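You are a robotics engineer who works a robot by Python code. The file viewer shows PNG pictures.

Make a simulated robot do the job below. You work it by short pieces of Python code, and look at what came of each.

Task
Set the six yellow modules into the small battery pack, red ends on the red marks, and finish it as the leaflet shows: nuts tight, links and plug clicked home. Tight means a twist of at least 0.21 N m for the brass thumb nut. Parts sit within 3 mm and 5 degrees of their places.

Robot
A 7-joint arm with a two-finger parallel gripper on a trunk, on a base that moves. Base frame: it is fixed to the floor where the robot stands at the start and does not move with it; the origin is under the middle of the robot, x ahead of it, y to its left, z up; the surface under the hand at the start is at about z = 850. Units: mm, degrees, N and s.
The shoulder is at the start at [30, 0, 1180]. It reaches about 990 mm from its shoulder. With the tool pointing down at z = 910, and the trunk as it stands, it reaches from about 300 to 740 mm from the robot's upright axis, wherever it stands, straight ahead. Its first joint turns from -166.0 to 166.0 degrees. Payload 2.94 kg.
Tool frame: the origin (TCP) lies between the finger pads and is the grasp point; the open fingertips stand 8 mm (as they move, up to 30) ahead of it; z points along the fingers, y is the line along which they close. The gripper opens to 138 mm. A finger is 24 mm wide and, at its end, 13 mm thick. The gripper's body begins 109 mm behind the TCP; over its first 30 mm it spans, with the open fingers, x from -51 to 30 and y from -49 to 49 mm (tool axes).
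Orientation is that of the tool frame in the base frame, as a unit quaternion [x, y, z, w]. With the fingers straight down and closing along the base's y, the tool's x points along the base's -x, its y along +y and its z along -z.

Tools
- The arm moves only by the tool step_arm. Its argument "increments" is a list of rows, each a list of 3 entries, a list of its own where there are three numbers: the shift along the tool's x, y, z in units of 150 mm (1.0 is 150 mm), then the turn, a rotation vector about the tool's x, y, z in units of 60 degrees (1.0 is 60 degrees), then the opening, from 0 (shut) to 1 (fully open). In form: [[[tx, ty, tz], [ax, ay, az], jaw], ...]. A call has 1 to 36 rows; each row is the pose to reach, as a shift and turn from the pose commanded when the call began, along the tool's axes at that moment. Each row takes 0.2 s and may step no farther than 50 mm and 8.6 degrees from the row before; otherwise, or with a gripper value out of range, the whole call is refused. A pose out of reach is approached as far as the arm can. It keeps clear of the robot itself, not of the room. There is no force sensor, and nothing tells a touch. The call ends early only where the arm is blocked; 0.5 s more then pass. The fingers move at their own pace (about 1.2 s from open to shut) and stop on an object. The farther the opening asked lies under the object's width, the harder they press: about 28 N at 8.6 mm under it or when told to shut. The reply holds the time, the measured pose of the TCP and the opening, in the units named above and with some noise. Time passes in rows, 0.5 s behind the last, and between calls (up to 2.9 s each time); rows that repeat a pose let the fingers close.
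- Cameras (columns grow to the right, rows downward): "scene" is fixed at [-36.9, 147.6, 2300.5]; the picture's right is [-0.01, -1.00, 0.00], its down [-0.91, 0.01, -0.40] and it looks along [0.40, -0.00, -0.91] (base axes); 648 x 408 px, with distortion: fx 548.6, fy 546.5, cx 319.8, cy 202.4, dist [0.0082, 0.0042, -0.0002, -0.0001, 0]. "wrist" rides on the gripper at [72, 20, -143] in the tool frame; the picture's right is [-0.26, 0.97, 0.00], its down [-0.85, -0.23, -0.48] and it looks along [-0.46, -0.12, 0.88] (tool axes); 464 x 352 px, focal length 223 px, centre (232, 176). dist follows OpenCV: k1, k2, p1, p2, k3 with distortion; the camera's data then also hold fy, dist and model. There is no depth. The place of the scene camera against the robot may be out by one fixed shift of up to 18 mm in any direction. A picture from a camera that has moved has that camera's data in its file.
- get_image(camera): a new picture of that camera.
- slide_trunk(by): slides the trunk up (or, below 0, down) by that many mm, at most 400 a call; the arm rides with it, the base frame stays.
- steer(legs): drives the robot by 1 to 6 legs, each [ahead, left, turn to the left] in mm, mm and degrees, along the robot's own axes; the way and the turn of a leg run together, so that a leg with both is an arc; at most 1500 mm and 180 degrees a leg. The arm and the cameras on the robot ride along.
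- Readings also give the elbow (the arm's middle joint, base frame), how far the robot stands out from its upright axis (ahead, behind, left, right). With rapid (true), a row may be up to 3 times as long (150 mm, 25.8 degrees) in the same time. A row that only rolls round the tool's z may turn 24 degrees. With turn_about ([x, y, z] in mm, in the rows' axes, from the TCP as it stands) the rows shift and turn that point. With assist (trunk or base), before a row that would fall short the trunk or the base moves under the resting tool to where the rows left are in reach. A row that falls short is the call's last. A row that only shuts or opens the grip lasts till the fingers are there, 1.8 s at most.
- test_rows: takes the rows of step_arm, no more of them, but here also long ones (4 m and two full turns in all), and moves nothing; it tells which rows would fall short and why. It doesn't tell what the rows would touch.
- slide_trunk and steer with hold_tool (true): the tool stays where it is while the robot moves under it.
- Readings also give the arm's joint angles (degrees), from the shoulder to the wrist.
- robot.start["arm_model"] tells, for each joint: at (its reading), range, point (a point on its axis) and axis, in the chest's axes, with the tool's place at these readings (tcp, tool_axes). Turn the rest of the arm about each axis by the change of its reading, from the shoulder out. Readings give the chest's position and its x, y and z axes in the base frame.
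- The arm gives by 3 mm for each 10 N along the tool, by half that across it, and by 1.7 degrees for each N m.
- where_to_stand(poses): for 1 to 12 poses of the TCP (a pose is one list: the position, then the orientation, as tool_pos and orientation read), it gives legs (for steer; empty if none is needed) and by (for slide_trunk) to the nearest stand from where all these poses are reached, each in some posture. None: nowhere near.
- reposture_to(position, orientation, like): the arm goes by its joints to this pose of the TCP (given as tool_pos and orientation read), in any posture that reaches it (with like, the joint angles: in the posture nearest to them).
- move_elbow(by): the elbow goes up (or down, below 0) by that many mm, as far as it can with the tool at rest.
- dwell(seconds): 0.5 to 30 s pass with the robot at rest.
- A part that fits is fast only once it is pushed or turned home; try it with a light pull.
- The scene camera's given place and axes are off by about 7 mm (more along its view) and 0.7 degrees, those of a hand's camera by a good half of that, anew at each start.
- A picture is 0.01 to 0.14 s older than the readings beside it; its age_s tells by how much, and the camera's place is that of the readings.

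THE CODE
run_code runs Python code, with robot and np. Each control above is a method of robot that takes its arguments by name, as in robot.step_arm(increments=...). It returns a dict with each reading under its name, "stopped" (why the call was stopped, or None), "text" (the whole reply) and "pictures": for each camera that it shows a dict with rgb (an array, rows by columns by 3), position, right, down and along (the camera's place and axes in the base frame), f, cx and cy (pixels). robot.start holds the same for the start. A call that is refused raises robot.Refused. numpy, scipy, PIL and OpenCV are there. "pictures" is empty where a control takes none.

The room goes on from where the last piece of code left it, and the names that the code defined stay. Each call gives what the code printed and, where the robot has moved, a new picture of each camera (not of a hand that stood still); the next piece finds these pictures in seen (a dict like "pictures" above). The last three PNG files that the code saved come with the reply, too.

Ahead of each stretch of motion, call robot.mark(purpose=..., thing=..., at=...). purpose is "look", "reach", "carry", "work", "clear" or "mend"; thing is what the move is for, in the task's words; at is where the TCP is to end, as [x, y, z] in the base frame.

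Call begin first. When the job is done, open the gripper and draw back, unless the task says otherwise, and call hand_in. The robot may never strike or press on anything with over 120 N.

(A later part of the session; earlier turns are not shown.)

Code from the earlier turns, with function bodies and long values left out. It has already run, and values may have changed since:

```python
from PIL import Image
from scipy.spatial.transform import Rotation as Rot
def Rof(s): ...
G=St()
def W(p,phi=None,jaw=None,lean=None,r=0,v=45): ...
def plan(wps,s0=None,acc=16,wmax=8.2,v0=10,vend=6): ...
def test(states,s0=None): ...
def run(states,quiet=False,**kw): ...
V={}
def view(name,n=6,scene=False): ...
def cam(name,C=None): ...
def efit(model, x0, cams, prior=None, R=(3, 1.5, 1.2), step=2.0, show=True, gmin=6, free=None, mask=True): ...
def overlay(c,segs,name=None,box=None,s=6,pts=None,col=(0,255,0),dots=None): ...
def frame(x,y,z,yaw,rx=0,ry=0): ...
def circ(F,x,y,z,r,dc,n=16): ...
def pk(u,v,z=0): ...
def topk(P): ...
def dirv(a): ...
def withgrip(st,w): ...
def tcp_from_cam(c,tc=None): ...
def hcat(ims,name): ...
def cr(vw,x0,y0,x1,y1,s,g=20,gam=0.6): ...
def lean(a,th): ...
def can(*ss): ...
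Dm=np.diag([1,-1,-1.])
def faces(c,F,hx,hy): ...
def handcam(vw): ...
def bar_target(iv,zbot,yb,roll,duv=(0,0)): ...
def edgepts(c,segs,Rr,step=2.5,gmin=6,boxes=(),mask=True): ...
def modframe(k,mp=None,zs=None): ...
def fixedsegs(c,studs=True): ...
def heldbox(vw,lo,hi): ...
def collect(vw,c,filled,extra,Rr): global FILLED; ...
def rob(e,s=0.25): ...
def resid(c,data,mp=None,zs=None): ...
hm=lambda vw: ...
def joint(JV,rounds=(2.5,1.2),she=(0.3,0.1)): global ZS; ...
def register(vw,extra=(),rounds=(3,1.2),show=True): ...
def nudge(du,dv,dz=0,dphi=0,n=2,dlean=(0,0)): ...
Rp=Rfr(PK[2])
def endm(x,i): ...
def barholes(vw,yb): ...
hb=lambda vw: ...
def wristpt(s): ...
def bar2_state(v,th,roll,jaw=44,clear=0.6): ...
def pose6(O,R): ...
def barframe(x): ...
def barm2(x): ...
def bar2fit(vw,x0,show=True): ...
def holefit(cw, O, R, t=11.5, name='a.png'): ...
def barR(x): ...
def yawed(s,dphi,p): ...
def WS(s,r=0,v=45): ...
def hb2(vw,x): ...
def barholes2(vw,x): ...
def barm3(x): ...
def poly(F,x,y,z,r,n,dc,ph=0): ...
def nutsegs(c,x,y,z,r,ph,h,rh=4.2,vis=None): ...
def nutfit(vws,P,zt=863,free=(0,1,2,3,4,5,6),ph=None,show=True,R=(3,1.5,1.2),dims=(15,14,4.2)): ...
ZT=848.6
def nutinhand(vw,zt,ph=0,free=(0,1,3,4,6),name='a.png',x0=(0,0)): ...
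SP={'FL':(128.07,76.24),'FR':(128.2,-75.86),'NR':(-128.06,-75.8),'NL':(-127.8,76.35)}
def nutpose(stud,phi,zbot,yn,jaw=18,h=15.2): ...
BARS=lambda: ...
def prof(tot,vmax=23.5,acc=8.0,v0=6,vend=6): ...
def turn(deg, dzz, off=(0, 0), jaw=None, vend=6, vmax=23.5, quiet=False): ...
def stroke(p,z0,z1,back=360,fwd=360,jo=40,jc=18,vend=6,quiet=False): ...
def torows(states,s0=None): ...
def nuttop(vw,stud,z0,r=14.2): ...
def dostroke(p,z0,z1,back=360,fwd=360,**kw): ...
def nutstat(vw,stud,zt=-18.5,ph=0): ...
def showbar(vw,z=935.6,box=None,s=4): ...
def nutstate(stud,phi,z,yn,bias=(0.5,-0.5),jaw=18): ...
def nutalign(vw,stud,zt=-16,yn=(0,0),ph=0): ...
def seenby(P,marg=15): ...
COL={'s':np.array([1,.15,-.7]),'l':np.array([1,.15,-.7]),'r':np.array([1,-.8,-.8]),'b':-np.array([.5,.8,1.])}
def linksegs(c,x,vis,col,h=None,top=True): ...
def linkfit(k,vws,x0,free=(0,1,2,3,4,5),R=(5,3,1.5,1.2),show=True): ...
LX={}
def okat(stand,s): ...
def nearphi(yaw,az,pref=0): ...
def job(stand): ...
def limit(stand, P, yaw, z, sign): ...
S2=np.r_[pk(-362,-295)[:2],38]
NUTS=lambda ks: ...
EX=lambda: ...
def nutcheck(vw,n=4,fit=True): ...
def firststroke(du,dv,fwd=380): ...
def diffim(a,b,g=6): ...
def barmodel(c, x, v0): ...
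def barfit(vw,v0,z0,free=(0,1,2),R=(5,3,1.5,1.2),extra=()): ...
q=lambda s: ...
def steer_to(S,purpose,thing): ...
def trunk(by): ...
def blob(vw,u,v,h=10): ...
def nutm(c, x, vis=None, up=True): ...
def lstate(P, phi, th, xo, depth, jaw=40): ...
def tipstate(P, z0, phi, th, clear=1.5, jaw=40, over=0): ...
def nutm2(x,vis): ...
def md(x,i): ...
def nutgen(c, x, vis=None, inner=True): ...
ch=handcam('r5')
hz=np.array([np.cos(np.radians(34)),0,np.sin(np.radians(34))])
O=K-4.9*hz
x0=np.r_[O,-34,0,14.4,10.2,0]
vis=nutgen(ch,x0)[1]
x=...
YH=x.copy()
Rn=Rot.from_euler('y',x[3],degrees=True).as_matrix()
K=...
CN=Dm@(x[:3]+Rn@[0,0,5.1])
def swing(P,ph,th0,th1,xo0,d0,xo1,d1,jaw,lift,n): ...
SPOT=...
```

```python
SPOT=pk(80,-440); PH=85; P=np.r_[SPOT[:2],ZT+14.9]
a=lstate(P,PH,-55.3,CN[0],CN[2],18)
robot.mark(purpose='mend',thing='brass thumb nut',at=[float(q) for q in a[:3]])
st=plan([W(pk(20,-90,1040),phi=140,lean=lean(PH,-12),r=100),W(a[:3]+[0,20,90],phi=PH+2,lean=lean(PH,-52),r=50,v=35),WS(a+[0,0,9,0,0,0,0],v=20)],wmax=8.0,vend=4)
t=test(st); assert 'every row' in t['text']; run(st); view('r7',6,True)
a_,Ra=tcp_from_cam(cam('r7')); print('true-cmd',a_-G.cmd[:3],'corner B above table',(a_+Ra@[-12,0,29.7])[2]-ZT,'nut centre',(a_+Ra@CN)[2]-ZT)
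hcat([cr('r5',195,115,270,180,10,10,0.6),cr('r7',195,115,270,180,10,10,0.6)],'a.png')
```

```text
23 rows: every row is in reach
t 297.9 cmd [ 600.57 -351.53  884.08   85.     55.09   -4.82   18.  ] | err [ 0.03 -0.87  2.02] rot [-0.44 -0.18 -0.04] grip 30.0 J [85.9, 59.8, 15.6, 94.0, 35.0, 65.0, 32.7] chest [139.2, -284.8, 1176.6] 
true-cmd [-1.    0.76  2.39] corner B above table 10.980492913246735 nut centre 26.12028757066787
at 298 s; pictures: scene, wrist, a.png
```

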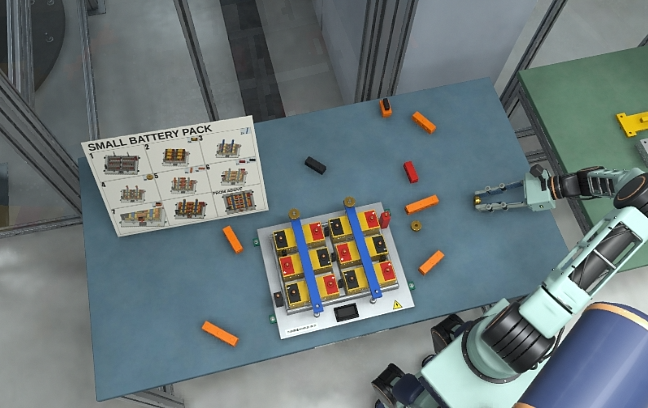

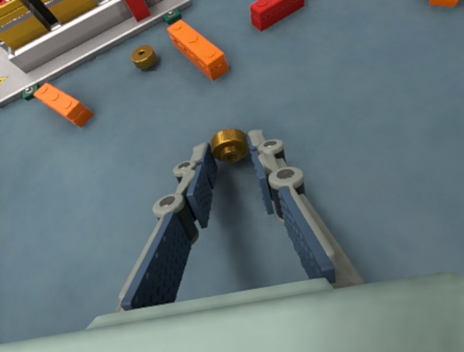

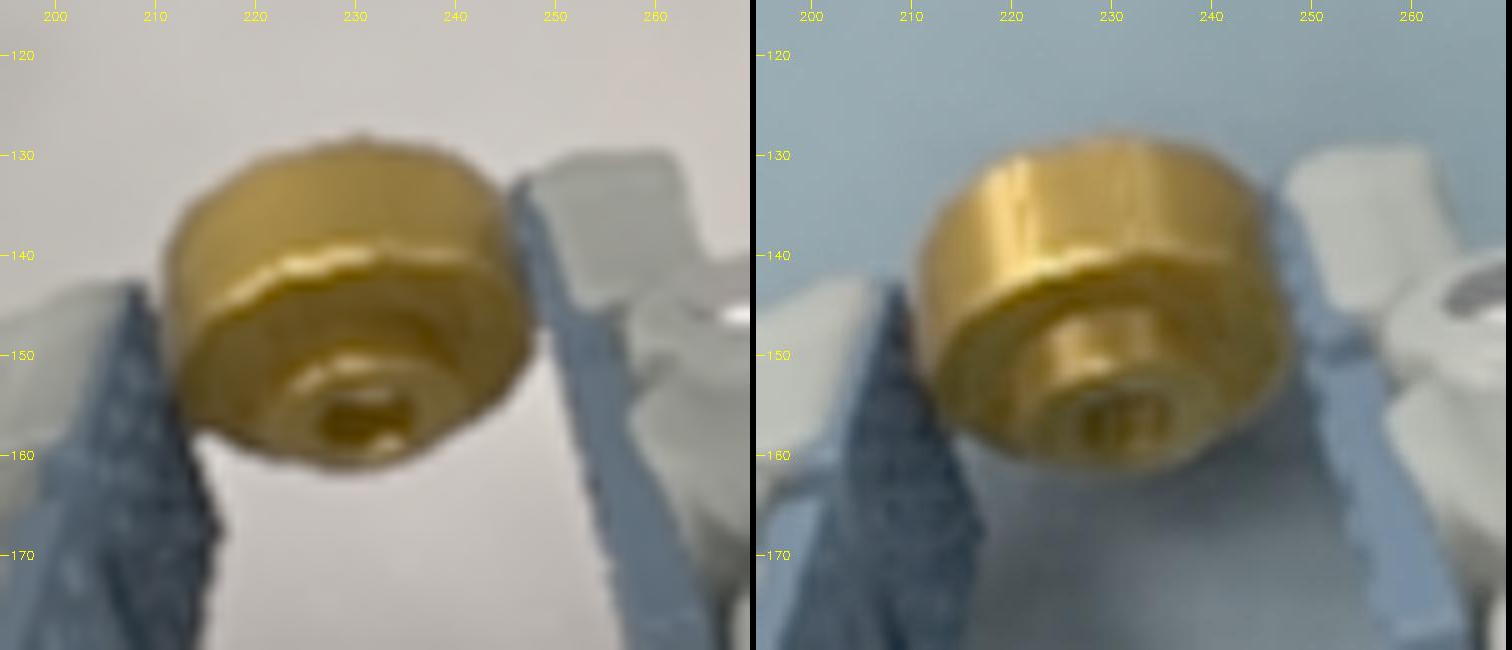

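```python
c=G.cmd.copy(); run([c+[0,0,-11.4*f,0,0,0,0] for f in(.28,.58,.82,.95,1)]); view('r8',6)
a_,Ra=tcp_from_cam(cam('r8')); print('true-cmd',a_-G.cmd[:3],'corner B above table',(a_+Ra@[-12,0,29.7])[2]-ZT,'nut centre',(a_+Ra@CN)[2]-ZT)
hcat([cr('r7',190,115,275,195,10,10,0.8),cr('r8',190,115,275,195,10,10,0.8)],'a.png')
# relative height from the things seen on the table
def linkreg(vw,ks):
    c0=cam(vw); out=[]
    vs={k:faces(c0,frame(*LX[k][:4]),LX[k][4],LX[k][5]) for k in ks}
    md=lambda d,i:[(a-d,b-d,dc) for k in ks for a,b,dc in linksegs(c0,LX[k],vs[k],COL[k[0]])]
    return efit(md,np.zeros(3),[c0],R=(4,2,1.2),show=False)
for v in('r7','r8'):
    d=linkreg(v,['s2','l2','red']); a_,Ra=tcp_from_cam(cam(v)); print(v,d,'true-cmd',a_+d-V[v]['cmd'][:3],'B',(a_+d+Ra@[-12,0,29.7])[2]-ZT)
```

```text
t 299.0 cmd [ 600.57 -351.53  872.68   85.     55.09   -4.82   18.  ] | err [-0.67 -0.37  5.12] rot [ 0.1  -0.24  0.03] grip 30.0 J [85.8, 61.3, 15.5, 93.1, 35.1, 65.0, 32.0] chest [138.7, -284.8, 1176.7] 
true-cmd [-1.05  0.37  4.43] corner B above table 1.7964884221181592 nut centre 17.019605980517326
r7 [ 0.15 -1.62 -1.8 ] true-cmd [-0.85 -0.85  0.59] B 9.176944038734746
r8 [-0.51 -0.66 -1.2 ] true-cmd [-1.56 -0.3   3.23] B 0.5981212976802226
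at 299 s; pictures: scene, wrist, a.png
```

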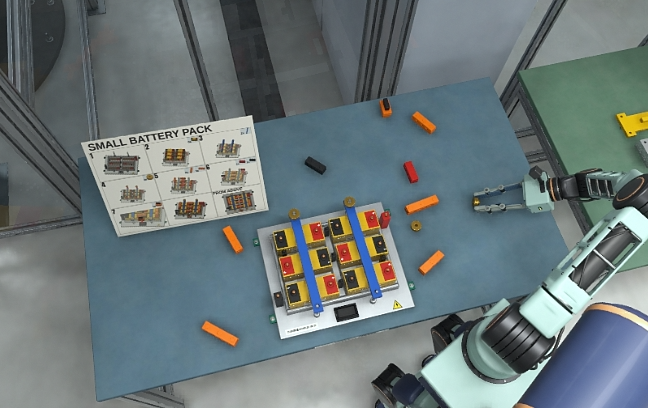

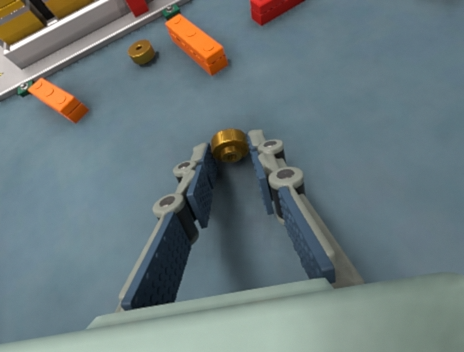

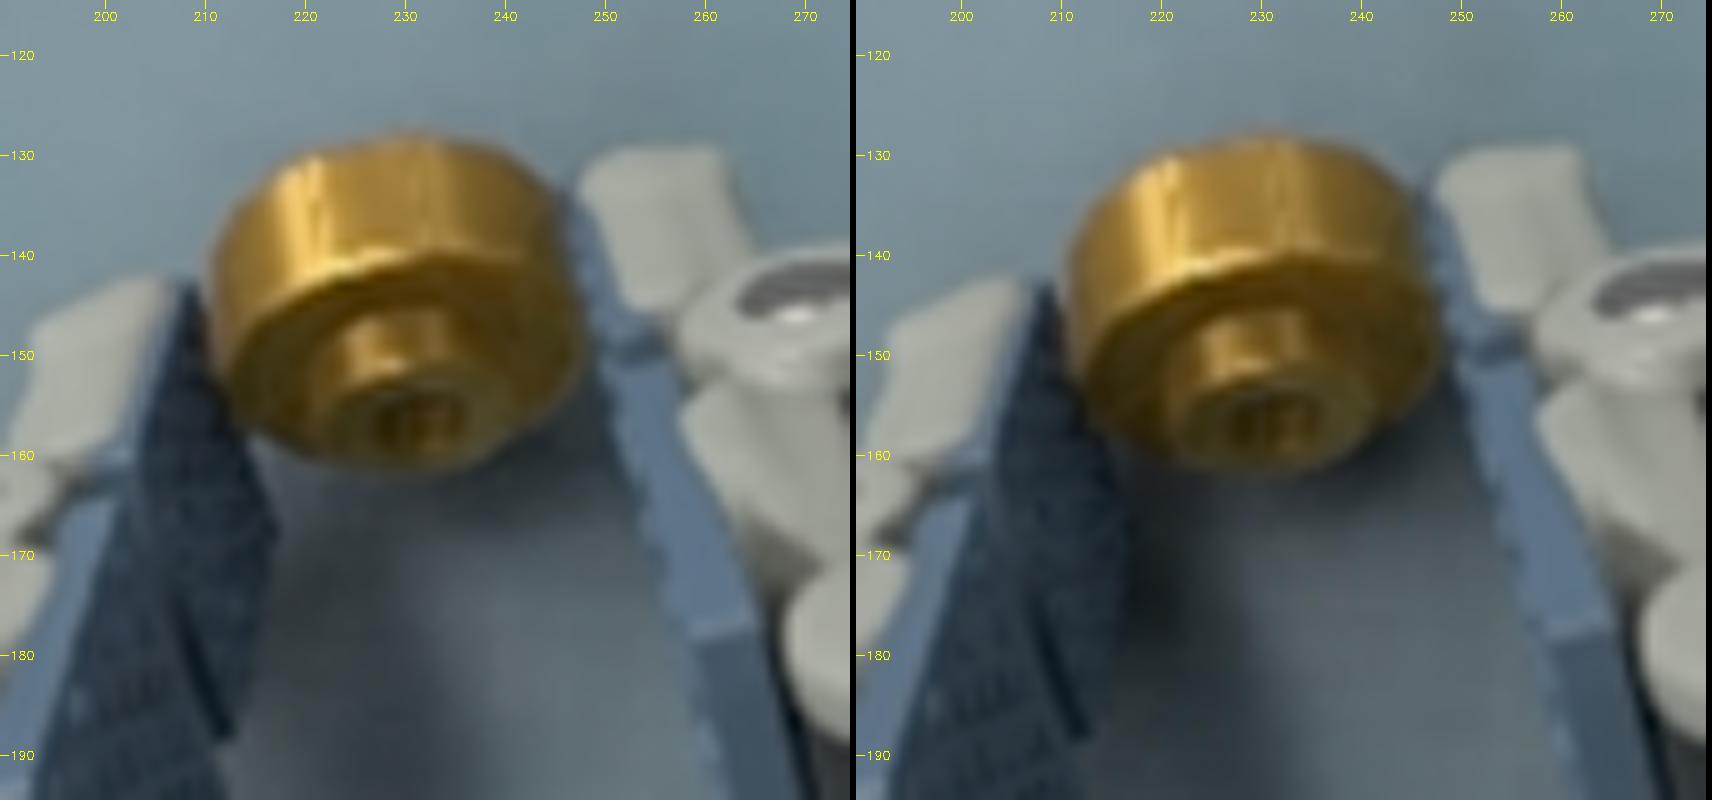

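```python
c=G.cmd.copy(); s1=c+[0,0,1.6,0,0,0,0]; s2=s1.copy(); s2[6]=46
run([s1,s1+[0,0,0.2,0,0,0,0],s2+[0,0,0.2,0,0,0,0]]); view('r9',6,True)
hcat([cr('r8',185,110,280,195,9,10,0.8),cr('r9',185,110,280,195,9,10,0.8)],'a.png')
```

```text
t 299.9 cmd [ 600.57 -351.53  874.48   85.     55.09   -4.82   46.  ] | err [-0.87 -0.27  2.92] rot [-0.07 -0.05  0.03] grip 45.5 J [85.7, 61.2, 15.4, 93.2, 35.1, 64.9, 32.2] chest [138.9, -284.7, 1176.6]
at 300 s; pictures: scene, wrist, a.png
```

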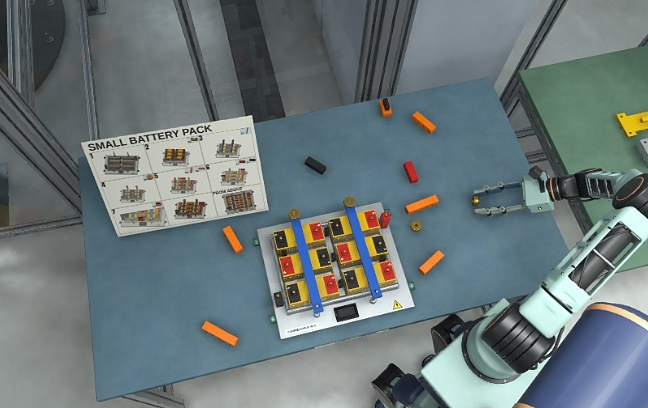

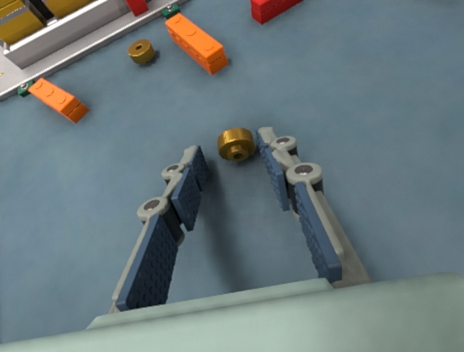

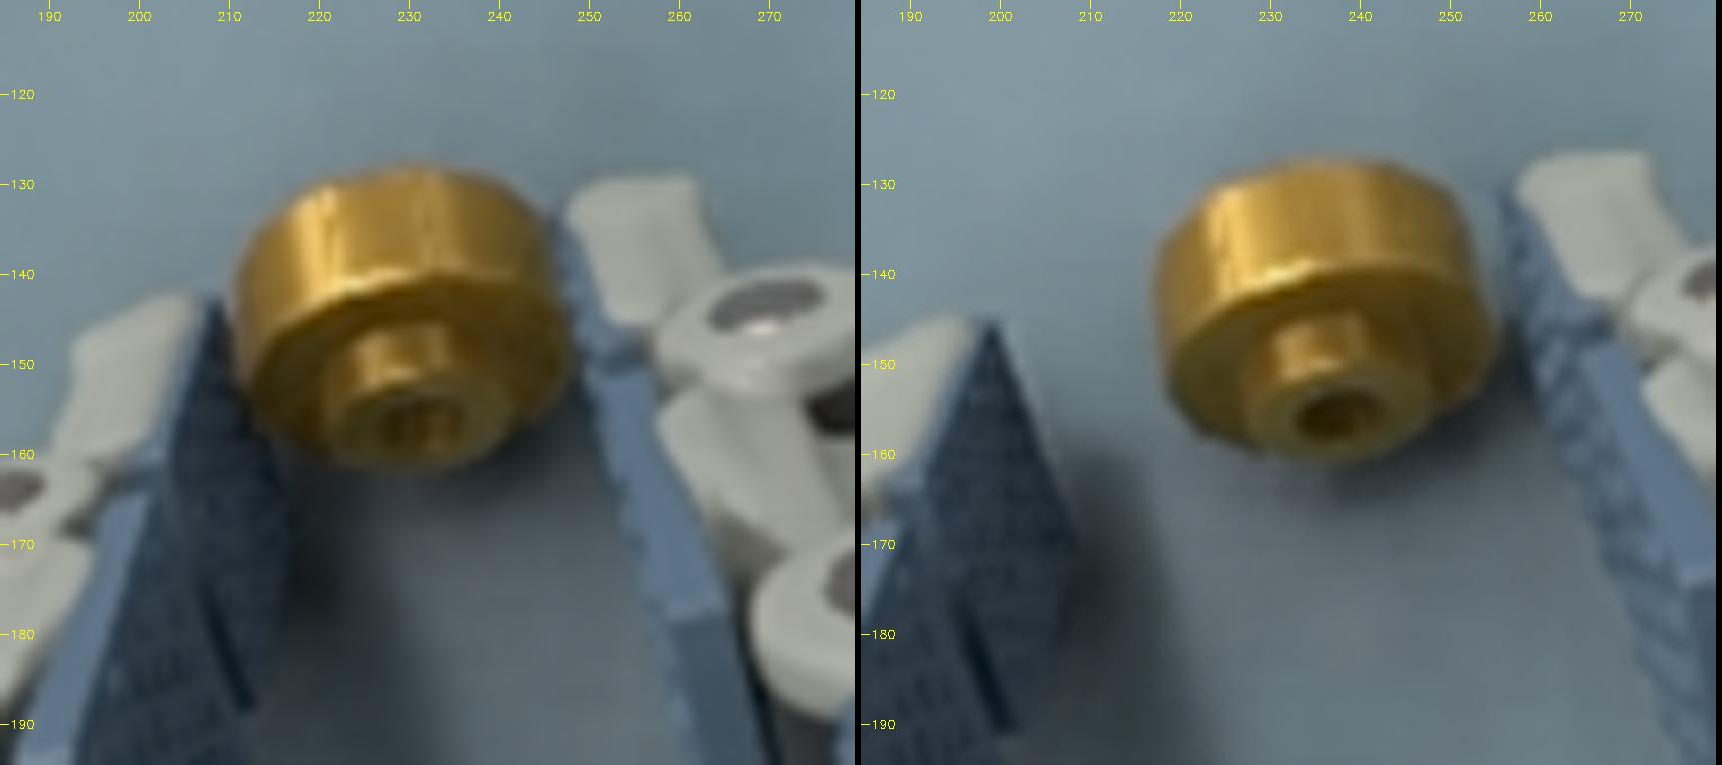

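```python
ch=handcam('r9'); x0=YH.copy(); x0[1]-=5.2; best=None
for ph in(-10,0,10):
    x0[4]=ph; vis=nutgen(ch,x0)[1]
    x=efit(lambda x,i:nutgen(ch,x,vis)[0],x0,[ch],R=(3,1.5,1.2),step=1,free=(0,1,2,3,4,7),gmin=3,mask=False,prior=lambda x:(x-x0)/[1,3,.7,1,15,.3,.5,3])
overlay(ch,nutgen(ch,x,vis)[0],'a.png',s=14,dots=G.D[0][:,2:4])
Rn=Rot.from_euler('z',x[7],degrees=True).as_matrix()@Rot.from_euler('y',x[3],degrees=True).as_matrix()
cn=Dm@(x[:3]+Rn@[0,0,5.3]); Pn=G.cmd[:3]+Rof(G.cmd)@cn+[0,0,0.8]; hub=Rof(G.cmd)@Dm@Rn@[0,0,1]; print(cn,Pn,Pn[2]-ZT,hub,np.degrees(np.arctan2(-hub[1],-hub[0])))
PH2=float(np.clip(np.degrees(np.arctan2(-hub[1],-hub[0])),82,88))
c=G.cmd.copy(); st=[]
n=16
for i in range(1,n+1):
    t=i/n; f=0.45*t*t*(3-2*t)+0.55*t; g=min(1,t*4)
    h=5*t+9*np.sin(np.pi*t)**0.7 if t<1 else 5
    st.append(lstate(Pn+[0,0,h]-(1-g)*(Rof(c)@[0,cn[1],0]),PH+(PH2-PH)*t,-55.3+100.3*f,cn[0]+(-3-cn[0])*f,cn[2]+(26.3-cn[2])*f,46+10*g))
st=np.array(st); print([round(min((s[:3]+Rof(s)@[q,0,29.7])[2] for q in(-12,12))-(Pn[2]-15),1) for s in st])
t=test(st); assert 'every row' in t['text']; run(st); view('r10',6,True)
Image.fromarray(cr('r10',180,95,285,200,9,10,0.8)).save('b.png')
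```

```text
efit [  7.39  -5.77 -31.59 -34.33 -18.41  14.11  10.98  -1.42] sd [0.18 0.09 0.43 0.28 1.73 0.64] n [103] mad [0.17]
efit [  7.39  -5.72 -31.73 -34.61   8.25  14.11  10.98  -0.96] sd [0.18 0.09 0.42 0.29 1.79 0.66] n [105] mad [0.2]
efit [  7.35  -5.64 -31.83 -34.55   8.12  14.11  10.98  -0.75] sd [0.17 0.08 0.4  0.28 1.74 0.63] n [109] mad [0.21]
[ 4.34  5.6  27.46] [ 608.33 -327.06  863.22] 14.615414076604793 [-0.09 -1.    0.  ] 84.5740621342869
[np.float64(4.2), np.float64(7.2), np.float64(10.1), np.float64(12.9), np.float64(15.6), np.float64(18.1), np.float64(20.5), np.float64(22.6), np.float64(23.3), np.float64(21.5), np.float64(19.6), np.float64(17.4), np.float64(15.2), np.float64(12.8), np.float64(10.4), np.float64(7.0)]
16 rows: every row is in reach
t 303.7 cmd [ 610.29 -306.43  884.69   84.57  -44.8     4.26   56.  ] | err [-0.39 -0.17  1.61] rot [-0.02  0.31 -0.4 ] grip 55.6 J [-9.3, 59.6, -38.4, 102.3, -10.5, 46.6, 123.1] chest [140.1, -286.0, 1176.0]
at 304 s; pictures: scene, wrist, a.png, b.png
```

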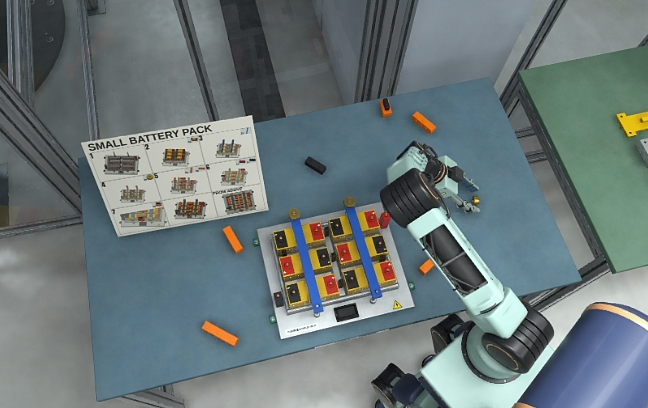

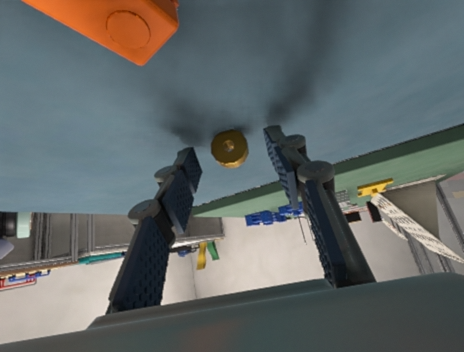

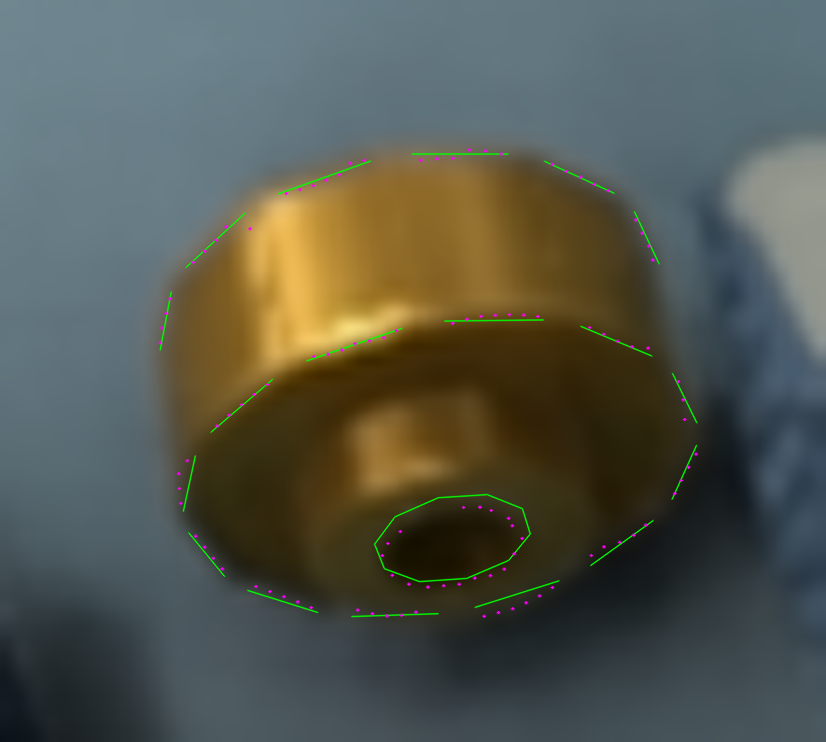

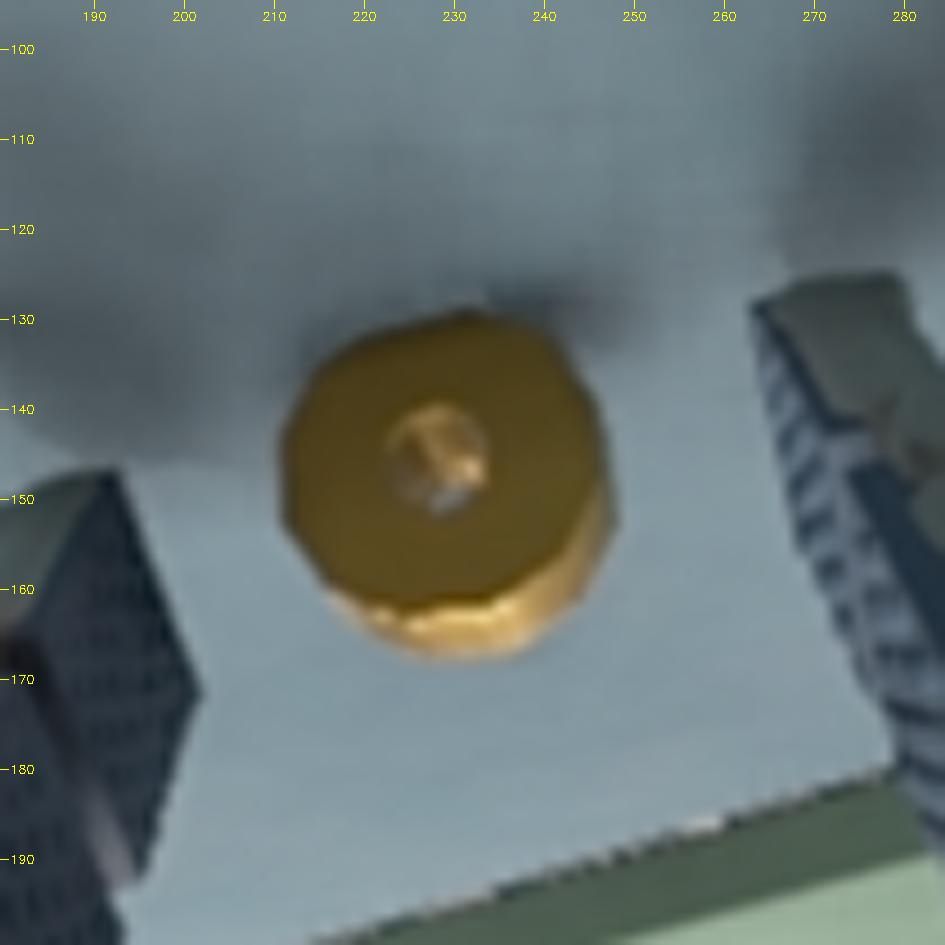

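```python
ch=handcam('r10'); R135=Rot.from_euler('y',-135,degrees=True).as_matrix(); upv=np.array([-.7071,0,.7071])
Cexp=np.array([-3,0,-26.3])-5.5*upv; x0=np.r_[Cexp-R135@[0,0,5.3],-135,8,14.2,10.6,0]; print(x0)
for ph in(-8,8):
    x0[4]=ph; vis=nutgen(ch,x0)[1]
    x=efit(lambda x,i:nutgen(ch,x,vis)[0],x0,[ch],R=(3,1.5,1.2),step=1,free=(0,1,2,4,7),gmin=3,mask=False,prior=lambda x:(x-x0)/[1.5,3,1.5,1,15,.3,.5,3])
    Rn=Rot.from_euler('z',x[7],degrees=True).as_matrix()@Rot.from_euler('y',x[3],degrees=True).as_matrix(); C=x[:3]+Rn@[0,0,5.3]; d=C-np.array([-3,0,-26.3]); print('centre',C,'move (toward wrist, side, up)',d@[.7071,0,.7071],d[1],d@upv)
    overlay(ch,nutgen(ch,x,vis)[0],'a.png' if ph<0 else 'b.png',s=14,dots=G.D[0][:,2:4])
a_,Ra=tcp_from_cam(cam('r10')); print('corner A above table',(a_+Ra@[12,0,29.7])[2]-ZT, a_-G.cmd[:3])
```

```text
[   4.64    0.    -26.44 -135.      8.     14.2    10.6     0.  ]
efit [   6.53    0.13  -24.02 -135.    -12.56   14.2    10.6     1.53] sd [0.17 0.07 0.42 1.48 0.84] n [130] mad [0.26]
centre [  2.78   0.03 -27.77] move (toward wrist, side, up) 3.0466581796344987 0.027219371308934745 -5.125917573486404
efit [   5.92    0.33  -25.67 -135.      7.83   14.2    10.6     1.22] sd [0.15 0.06 0.35 1.45 0.78] n [132] mad [0.23]
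centre [  2.18   0.25 -29.42] move (toward wrist, side, up) 1.45519056041173 0.2535203490433675 -5.8671051956403755
corner A above table 7.315149394682976 [-2.14 -1.7   0.7 ]
at 304 s; pictures: a.png, b.png
```

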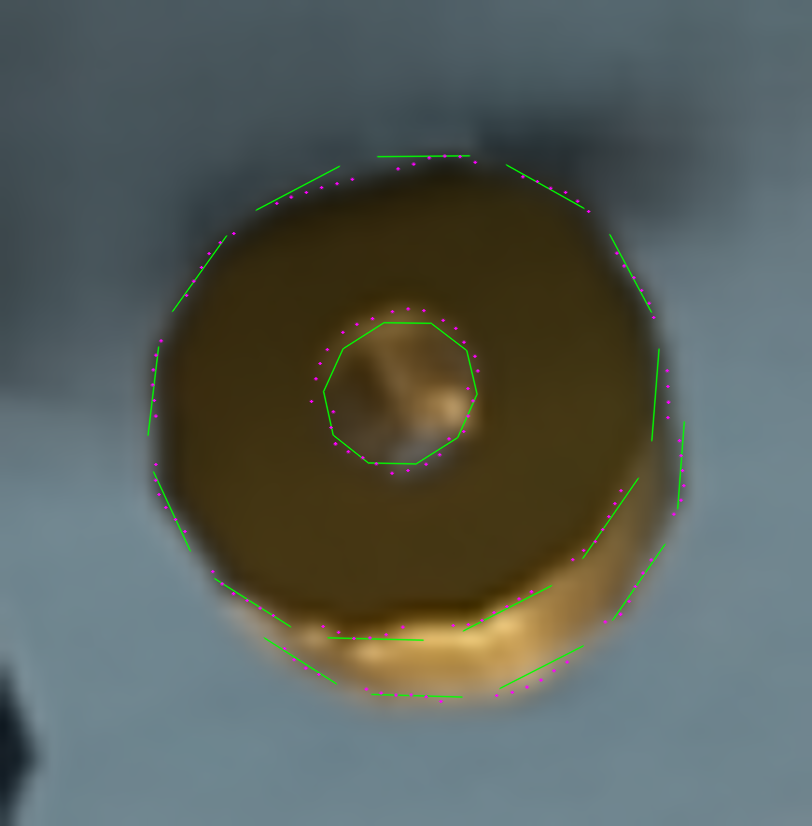

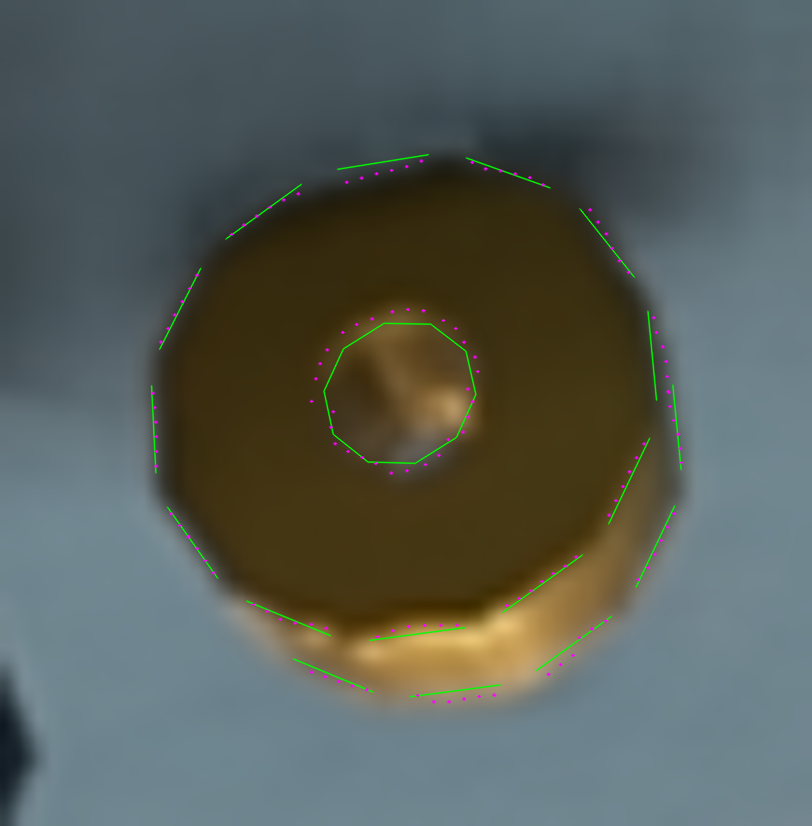

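```python
c=G.cmd.copy(); d=np.r_[(1.5*dirv(PH2)+0.2*dirv(PH2+90))[:2],-5.6,0,0,0,0]
st=np.array([c+d*f for f in(.4,.8,1)]); st[:,6]=[50,44,40]
run(withgrip(st,18)); view('r11',6)
ch=handcam('r11'); x0=np.r_[np.array([-3,0,-26.3])-R135@[0,0,5.3],-135,8,14.2,10.6,0]; vis=nutgen(ch,x0)[1]
x=efit(lambda x,i:nutgen(ch,x,vis)[0],x0,[ch],R=(3,1.5,1.2),step=1,free=(0,1,2,3,4,7),gmin=3,mask=False,prior=lambda x:(x-x0)/[1,3,1,2,15,.3,.5,3])
Rn=Rot.from_euler('z',x[7],degrees=True).as_matrix()@Rot.from_euler('y',x[3],degrees=True).as_matrix(); C=x[:3]+Rn@[0,0,5.3]; print('centre',C); YH2=x.copy()
for nm,K in(('A',[12,0,-29.7]),('B',[-12,0,-29.7])): print(nm,Rn.T@(np.array(K)-x[:3]))
overlay(ch,nutgen(ch,x,vis)[0],'a.png',s=14,dots=G.D[0][:,2:4]);
```

```text
t 304.8 cmd [ 610.23 -304.92  879.09   84.57  -44.8     4.26   18.  ] | err [-0.43 -1.58  2.01] rot [-0.02  0.31 -0.4 ] grip 27.6 J [-9.2, 60.4, -38.1, 102.0, -10.2, 46.4, 123.3] chest [140.3, -285.8, 1175.9] 
efit [   0.85   -0.28  -21.96 -133.3     8.2    14.2    10.6     1.23] sd [0.17 0.06 0.36 0.46 1.37 0.81] n [129] mad [0.25]
centre [ -3.    -0.37 -25.59]
A [-13.28   0.05  -2.81]
B [ 3.18  0.56 14.66]
at 305 s; pictures: scene, wrist, a.png
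```

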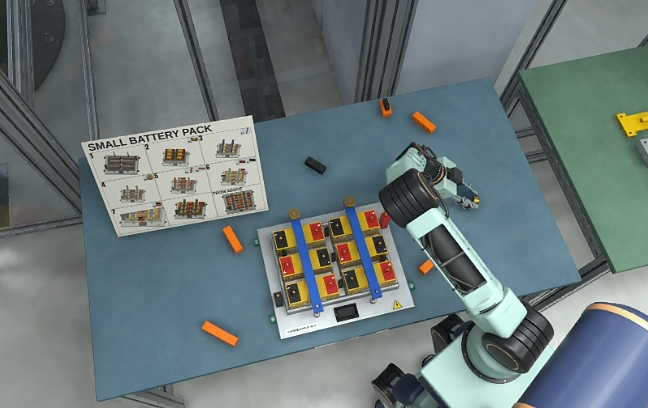

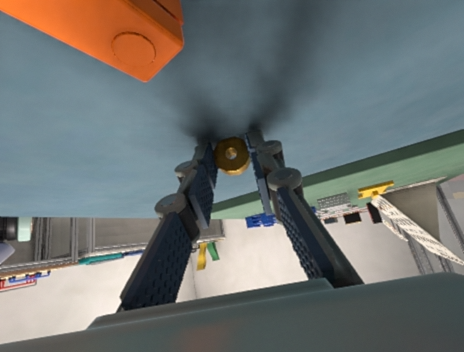

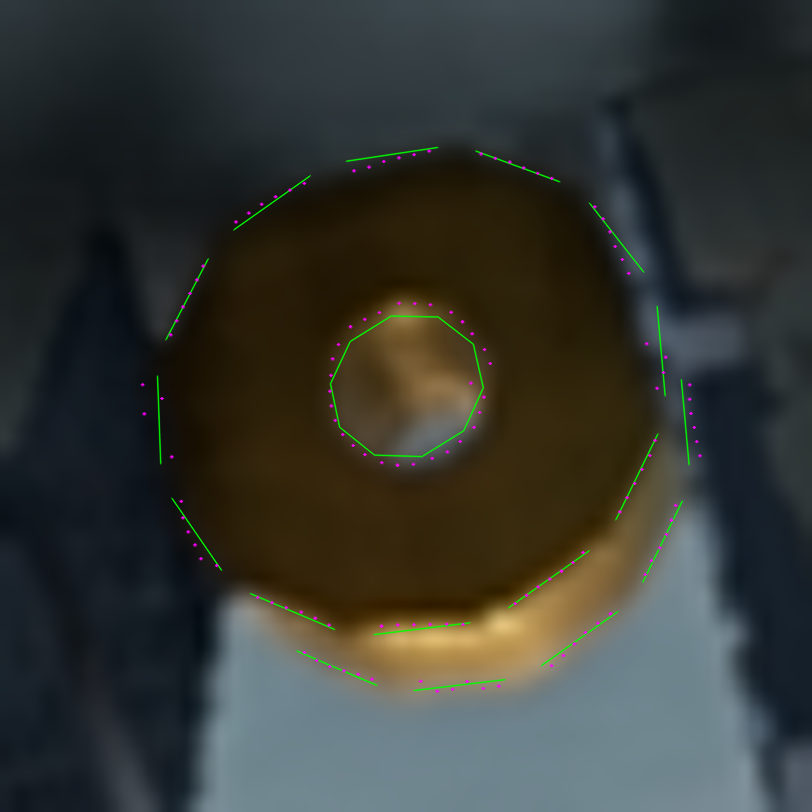

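```python
cn=Dm@C; c=G.cmd.copy(); P0=c[:3]+Rof(c)@cn; print(P0); st=[]
st.append(c+[0,0,3,0,0,0,0]); n=14
for i in range(1,n+1):
    t=i/n; f=0.45*t*t*(3-2*t)+0.55*t; z=P0[2]+3+(864.5-P0[2]-3)*t+(9*np.sin(np.pi*t)**0.7 if t<1 else 0)
    s=lstate([P0[0],P0[1],z],PH2,45-90.5*f,cn[0],cn[2],18); s[:3]-=Rof(s)@[0,cn[1],0]; st.append(s)
b=st[-1]; st+=[b+[0,0,-dd,0,0,0,0] for dd in(3,5.2,6.3)]
st=np.array(st); t=test(st); assert 'every row' in t['text']; run(st); view('r12',6)
a_,Ra=tcp_from_cam(cam('r12')); print('true-cmd',a_-G.cmd[:3],'corner B',(a_+Ra@[-12,0,29.7])[2]-ZT,'centre',(a_+Ra@cn)[2]-ZT)
d=linkreg('r12',['s2','l2','red']); print(d,'B',(a_+d+Ra@[-12,0,29.7])[2]-ZT)
hcat([cr('r11',190,115,275,195,10,10,0.8),cr('r12',190,115,275,195,10,10,0.8)],'a.png')
```

```text
[ 608.68 -325.09  863.12]
18 rows: every row is in reach
t 308.5 cmd [ 606.79 -341.13  878.28   84.57   45.3    -4.3    18.  ] | err [-1.19 -1.37  3.72] rot [ 0.19  0.09 -0.25] grip 27.6 J [81.8, 54.4, 15.2, 99.0, 33.6, 55.9, 36.9] chest [140.0, -285.8, 1176.3] 
true-cmd [-1.05 -0.6   2.18] corner B 2.4836092303411306 centre 11.777394281629995
[-0.09 -0.85  0.32] B 2.8010832998854767
at 309 s; pictures: scene, wrist, a.png
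```

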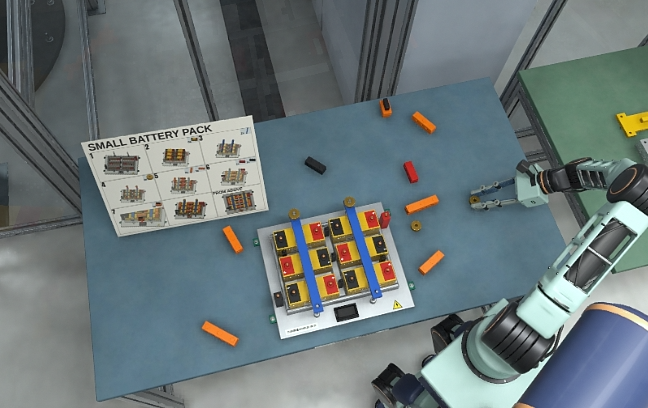

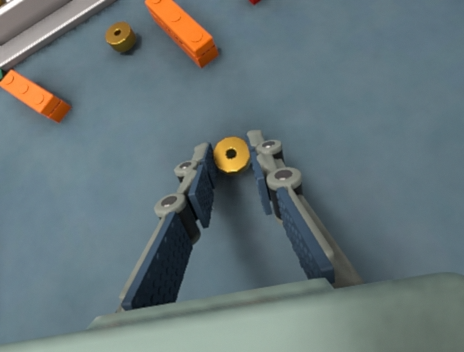

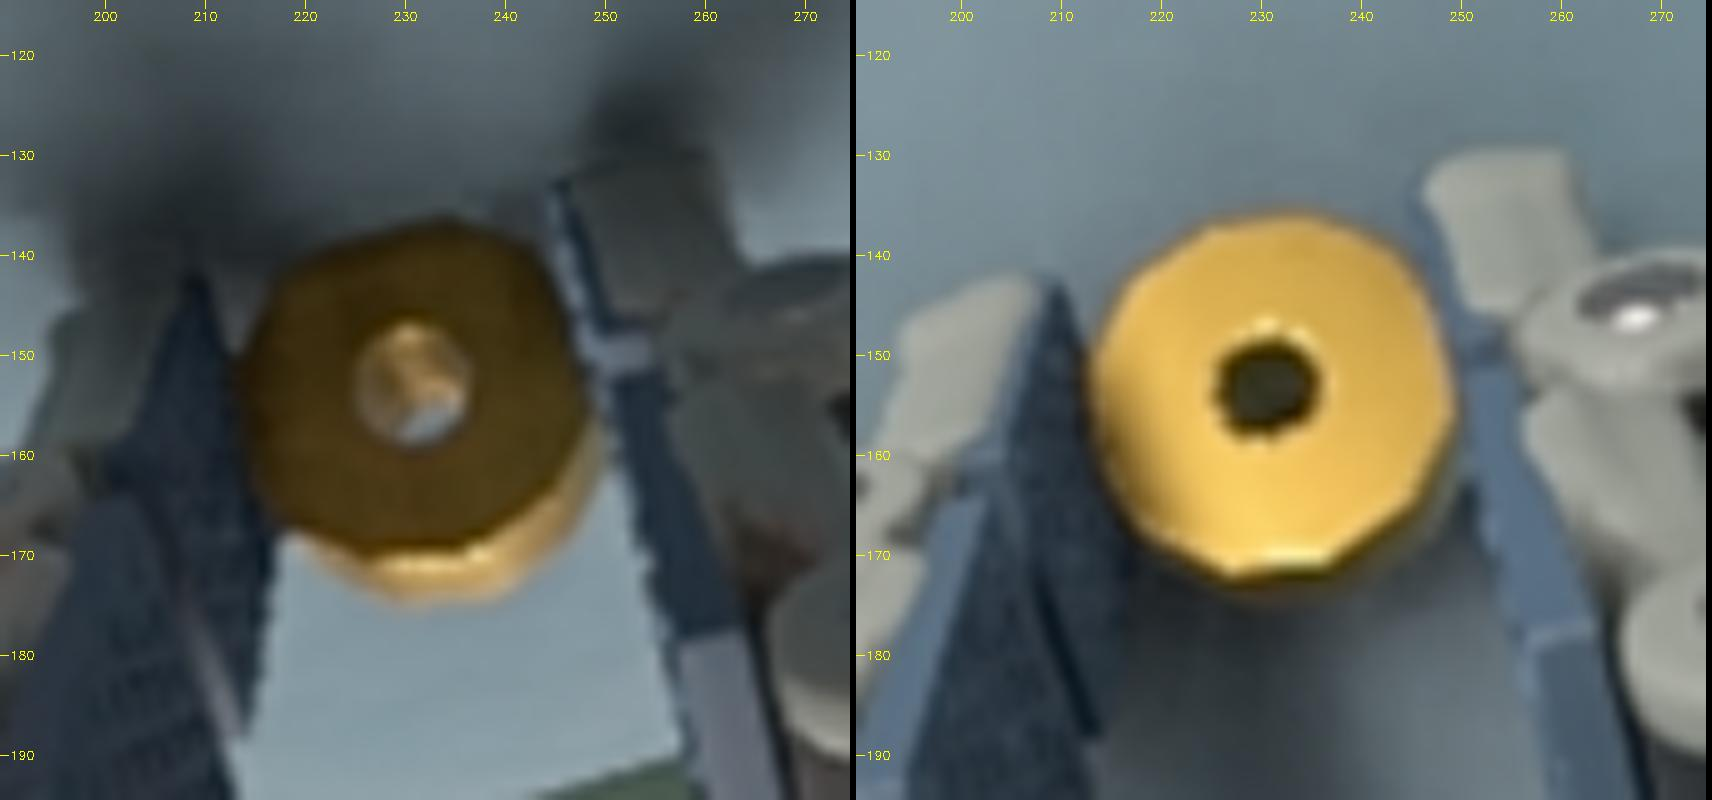

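```python
c=G.cmd.copy(); s1=c+[0,0,-0.6,0,0,0,0]; s2=s1.copy(); s2[6]=50
robot.mark(purpose='clear',thing='brass thumb nut',at=[float(c[0]),float(c[1]),950.])
run([s1,s2],quiet=True); view('r13',4); Image.fromarray(cr('r13',180,105,285,200,8,10,0.8)).save('a.png')
x=nutfit(['r13'],c[:3]+Rof(c)@cn,zt=863.8,free=(0,1,3,4,6),dims=(14.4,10,4.4)); N3b=x.copy(); hcat(G.ims,'b.png')
assert 13.6<x[3]<15.2
PF=pk(*SP['FR']); c=G.cmd.copy()
robot.mark(purpose='mend',thing='brass thumb nut',at=[float(PF[0]),float(PF[1]),969.5])
st=plan([W(c[:3]+[0,-8,45],lean=lean(PH2,-40),r=30,v=30),W(pk(120,-220,1030),phi=45,lean=lean(PH2,-8),r=70),W([PF[0],PF[1],1022],phi=19,lean=(0,0),jaw=44,r=15,v=30),W([PF[0],PF[1],995],v=14)],wmax=8.0,vend=4)
t=test(st); assert 'every row' in t['text']; run(st)
def nutover(vw,stud,z0=950.5):
    view(vw,6); e=register(vw,EX()); x=nuttop(vw,stud,z0); print('nut top %.2f phase %.1f'%(x[2],x[4]%30)); return e,x
e,x=nutover('r14','FR')
```

```text
nut [ 608.9  -324.64  863.8    14.57   16.8    10.      4.18] pk [  86.24 -440.08  863.8 ] score 0.161
16 rows: every row is in reach
t 313.3 cmd [567.34  39.62 995.    19.     0.     0.    44.  ] | err [-0.74 -0.62  0.7 ] rot [-0.15  0.21  0.  ] grip 43.9 J [-34.2, 40.8, -48.4, 98.9, 35.5, 57.2, 171.2] chest [140.3, -285.6, 1176.5] 
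reg r14 183 mad 0.20 dv [0.02 0.64 0.5 ] | tcp-cmd (u,v,z) [-1.01 -0.85 -0.24] rot [-0.13  0.23  0.06]
nut top 950.68 phase 19.9
at 313 s; pictures: scene, wrist, a.png, b.png
```

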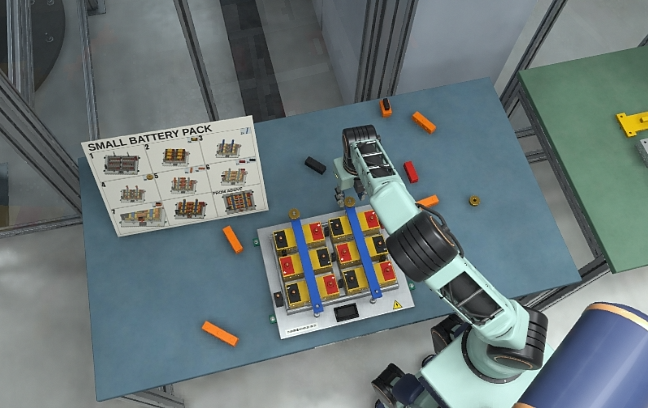

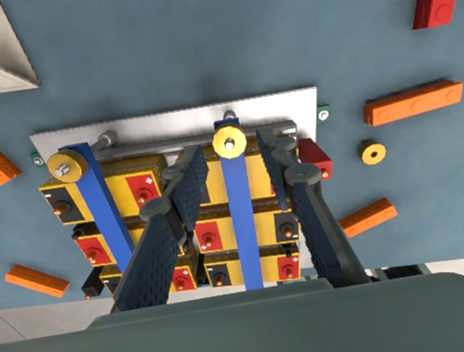

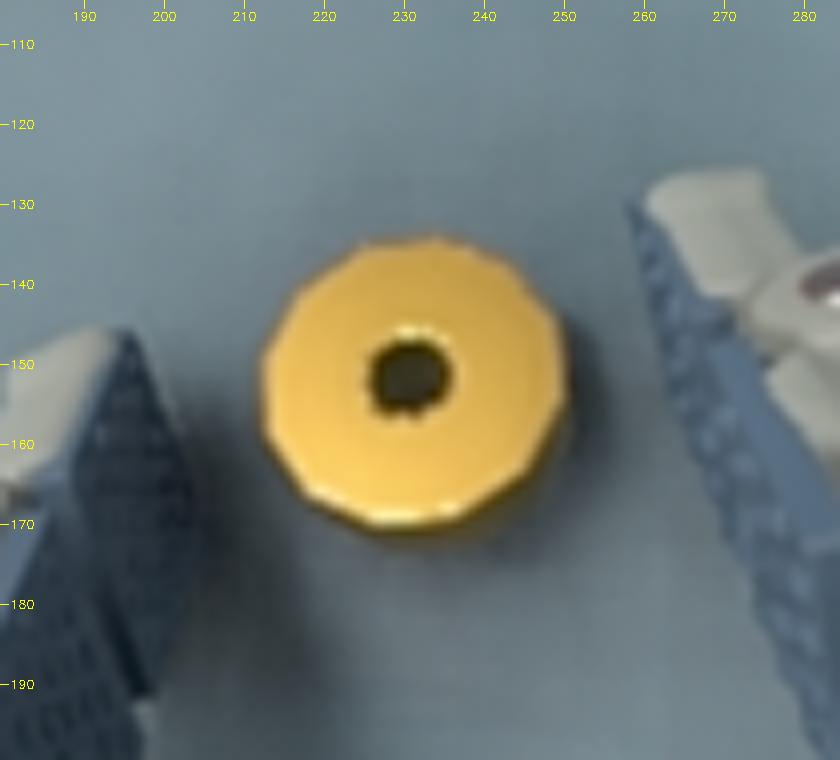

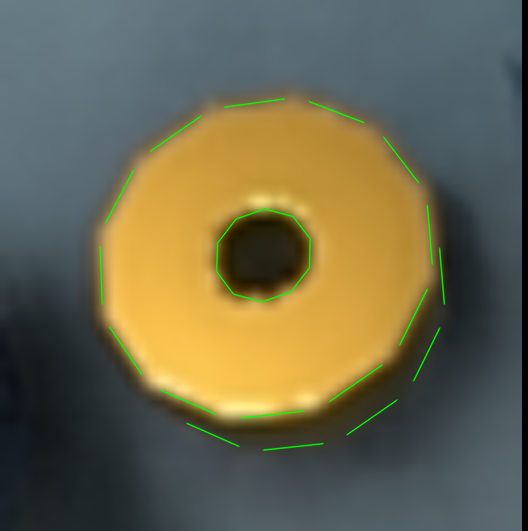

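```python
c=G.cmd.copy(); PC=c[:3]+Rp@[0.6,0.5,0]
st=plan([W([PC[0],PC[1],969.3],phi=11,jaw=40,v=12)],vend=4); st=withgrip(st,18); b=st[-1].copy()
ex=[b+[0,0,0.15*q/45,q,0,0,0] for q in prof(45,vmax=9,v0=3,acc=3,vend=6)]
st=np.vstack([st,ex]); t=test(st); assert 'every row' in t['text']; run(st)
nutstat('r15','FR',zt=-18.5,ph=-7)
```

```text
11 rows: every row is in reach
t 316.5 cmd [567.81  40.24 969.45  56.     0.     0.    18.  ] | err [-0.71 -0.84 -0.25] rot [ 0.    0.   -0.05] grip 28.0 J [-32.7, 42.7, -46.1, 99.6, 37.0, 54.1, 133.4] chest [140.3, -285.6, 1176.3] 
reg r15 273 mad 0.19 dv [0.9  0.74 0.04] | tcp-cmd (u,v,z) [-0.23  0.49 -0.21] rot [ 0.03  0.02 -0.27]
efit [ -0.74  -0.27 -18.5   14.41 -10.76  15.     4.  ] sd [0.08 0.13 0.07 2.3 ] n [27] mad [0.27]
top 950.49 world phase 4.7, rel. to hand 8.7
at 316 s; pictures: scene, wrist, a.png
```

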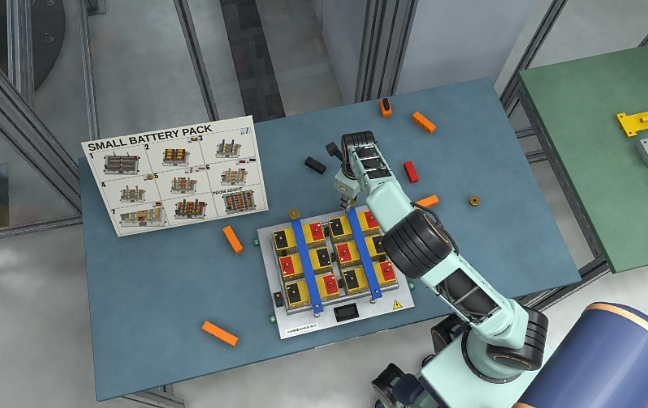

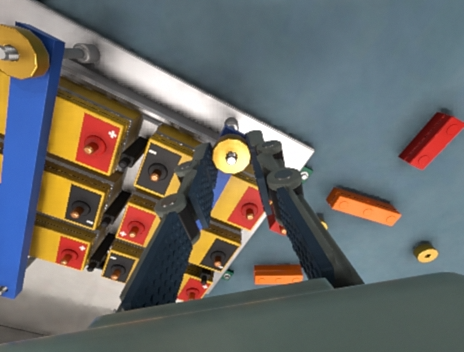

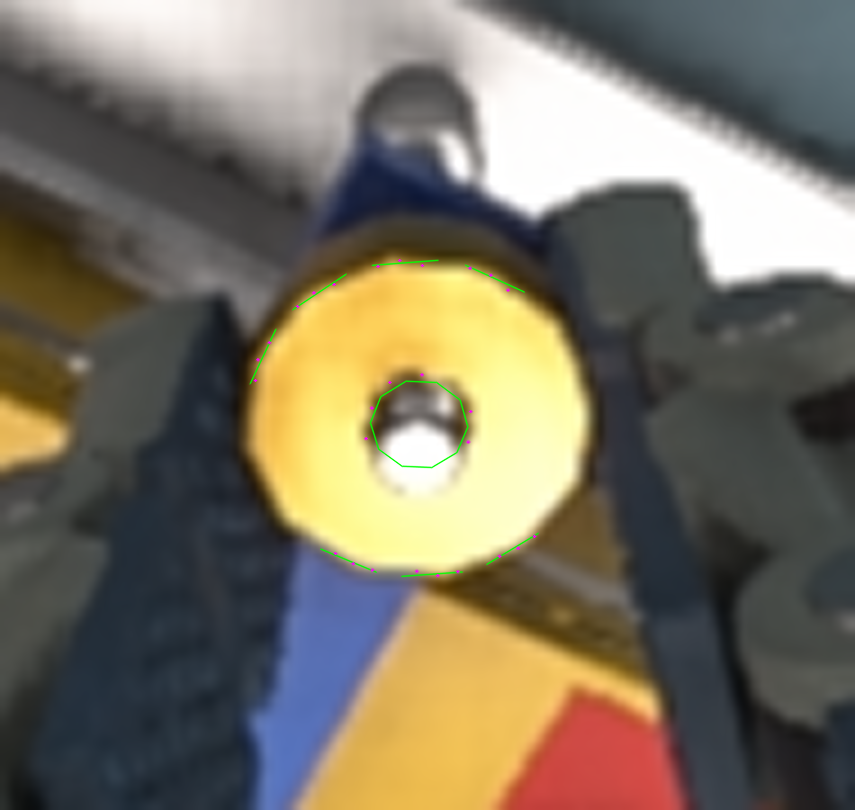

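```python
def barend(vw,v0,z0):
    # height of the bar's top at its near stud, from its long edges and near end
    c=cam(vw); x0=np.array([z0,0,0,12,935.6]); boxes=[(O,R,lo,hi) for O,R,lo,hi in[]]
    return barfit(vw,v0,z0)
def scenebar(vw,v0,z0=945):
    c=cam(vw); B=np.array([-1,-.5,.3])
    def md(x,i):
        z=lambda u:935.6+(x[0]-935.6)*(100-u)/228; P=lambda u,v,dzz=0:pk(u-0.65+x[2],v0+v+0.65+x[1],z(u)+dzz)
        return [(P(-142,11,-11.3),P(-142,-11,-11.3),B),(P(-141,-12),P(-100,-12),B),(P(-100,12,-11.3),P(-141,12,-11.3),B)]
    x=efit(md,[z0,0,0],[c],R=(2,1.2,1.2),step=0.7,free=(0,1),show=False); return x
print('before',scenebar('Sq3',-75.8),scenebar('Sr6',-75.8),scenebar('Sq3',76.3),'flat',scenebar('Sn20b',-75.8))
turn(-270,0.95)
nutstat('r16','FR',zt=-18.5,ph=-9); view('r16',6,True); register('r16',EX())
print('right bar',barfit('r16',-75.8,942),scenebar('Sr16',-75.8)); Image.fromarray(G.im).save('b.png')
hcat([cr(v,360,275,395,310,14,10,0.8) for v in('Sn20b','Sq3','Sr16')],'c.png')
```

```text
before [955.98   1.53   0.  ] [944.94  -0.16   0.  ] [953.06  -0.79   0.  ] flat [935.88   1.11   0.  ]
t 319.6 cmd [567.81  40.24 970.4  326.     0.     0.    18.  ] | err [-0.91 -0.14  1.  ] rot [ 0.08 -0.14  0.03] grip 27.7 J [13.3, 34.6, 16.9, 99.7, -13.0, 47.4, -98.6] chest [140.1, -285.8, 1176.3] 
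reg r16 254 mad 0.13 dv [-0.04 -0.3  -0.17] | tcp-cmd (u,v,z) [-0.1  -0.88 -0.27] rot [ 0.04 -0.24 -0.  ]
efit [ -0.44  -0.36 -18.5   14.3  -13.74  15.     4.  ] sd [0.07 0.12 0.07 2.16] n [27] mad [0.16]
top 951.53 world phase 28.9, rel. to hand 2.9
reg r16 255 mad 0.14 dv [-0.03 -0.31 -0.15] | tcp-cmd (u,v,z) [-0.08 -0.89 -0.25] rot [ 0.04 -0.24 -0.  ]
right bar [957.45   0.15   0.45  12.   935.6 ] [955.44   1.43   0.  ]
at 320 s; pictures: scene, wrist, a.png, b.png, c.png
```

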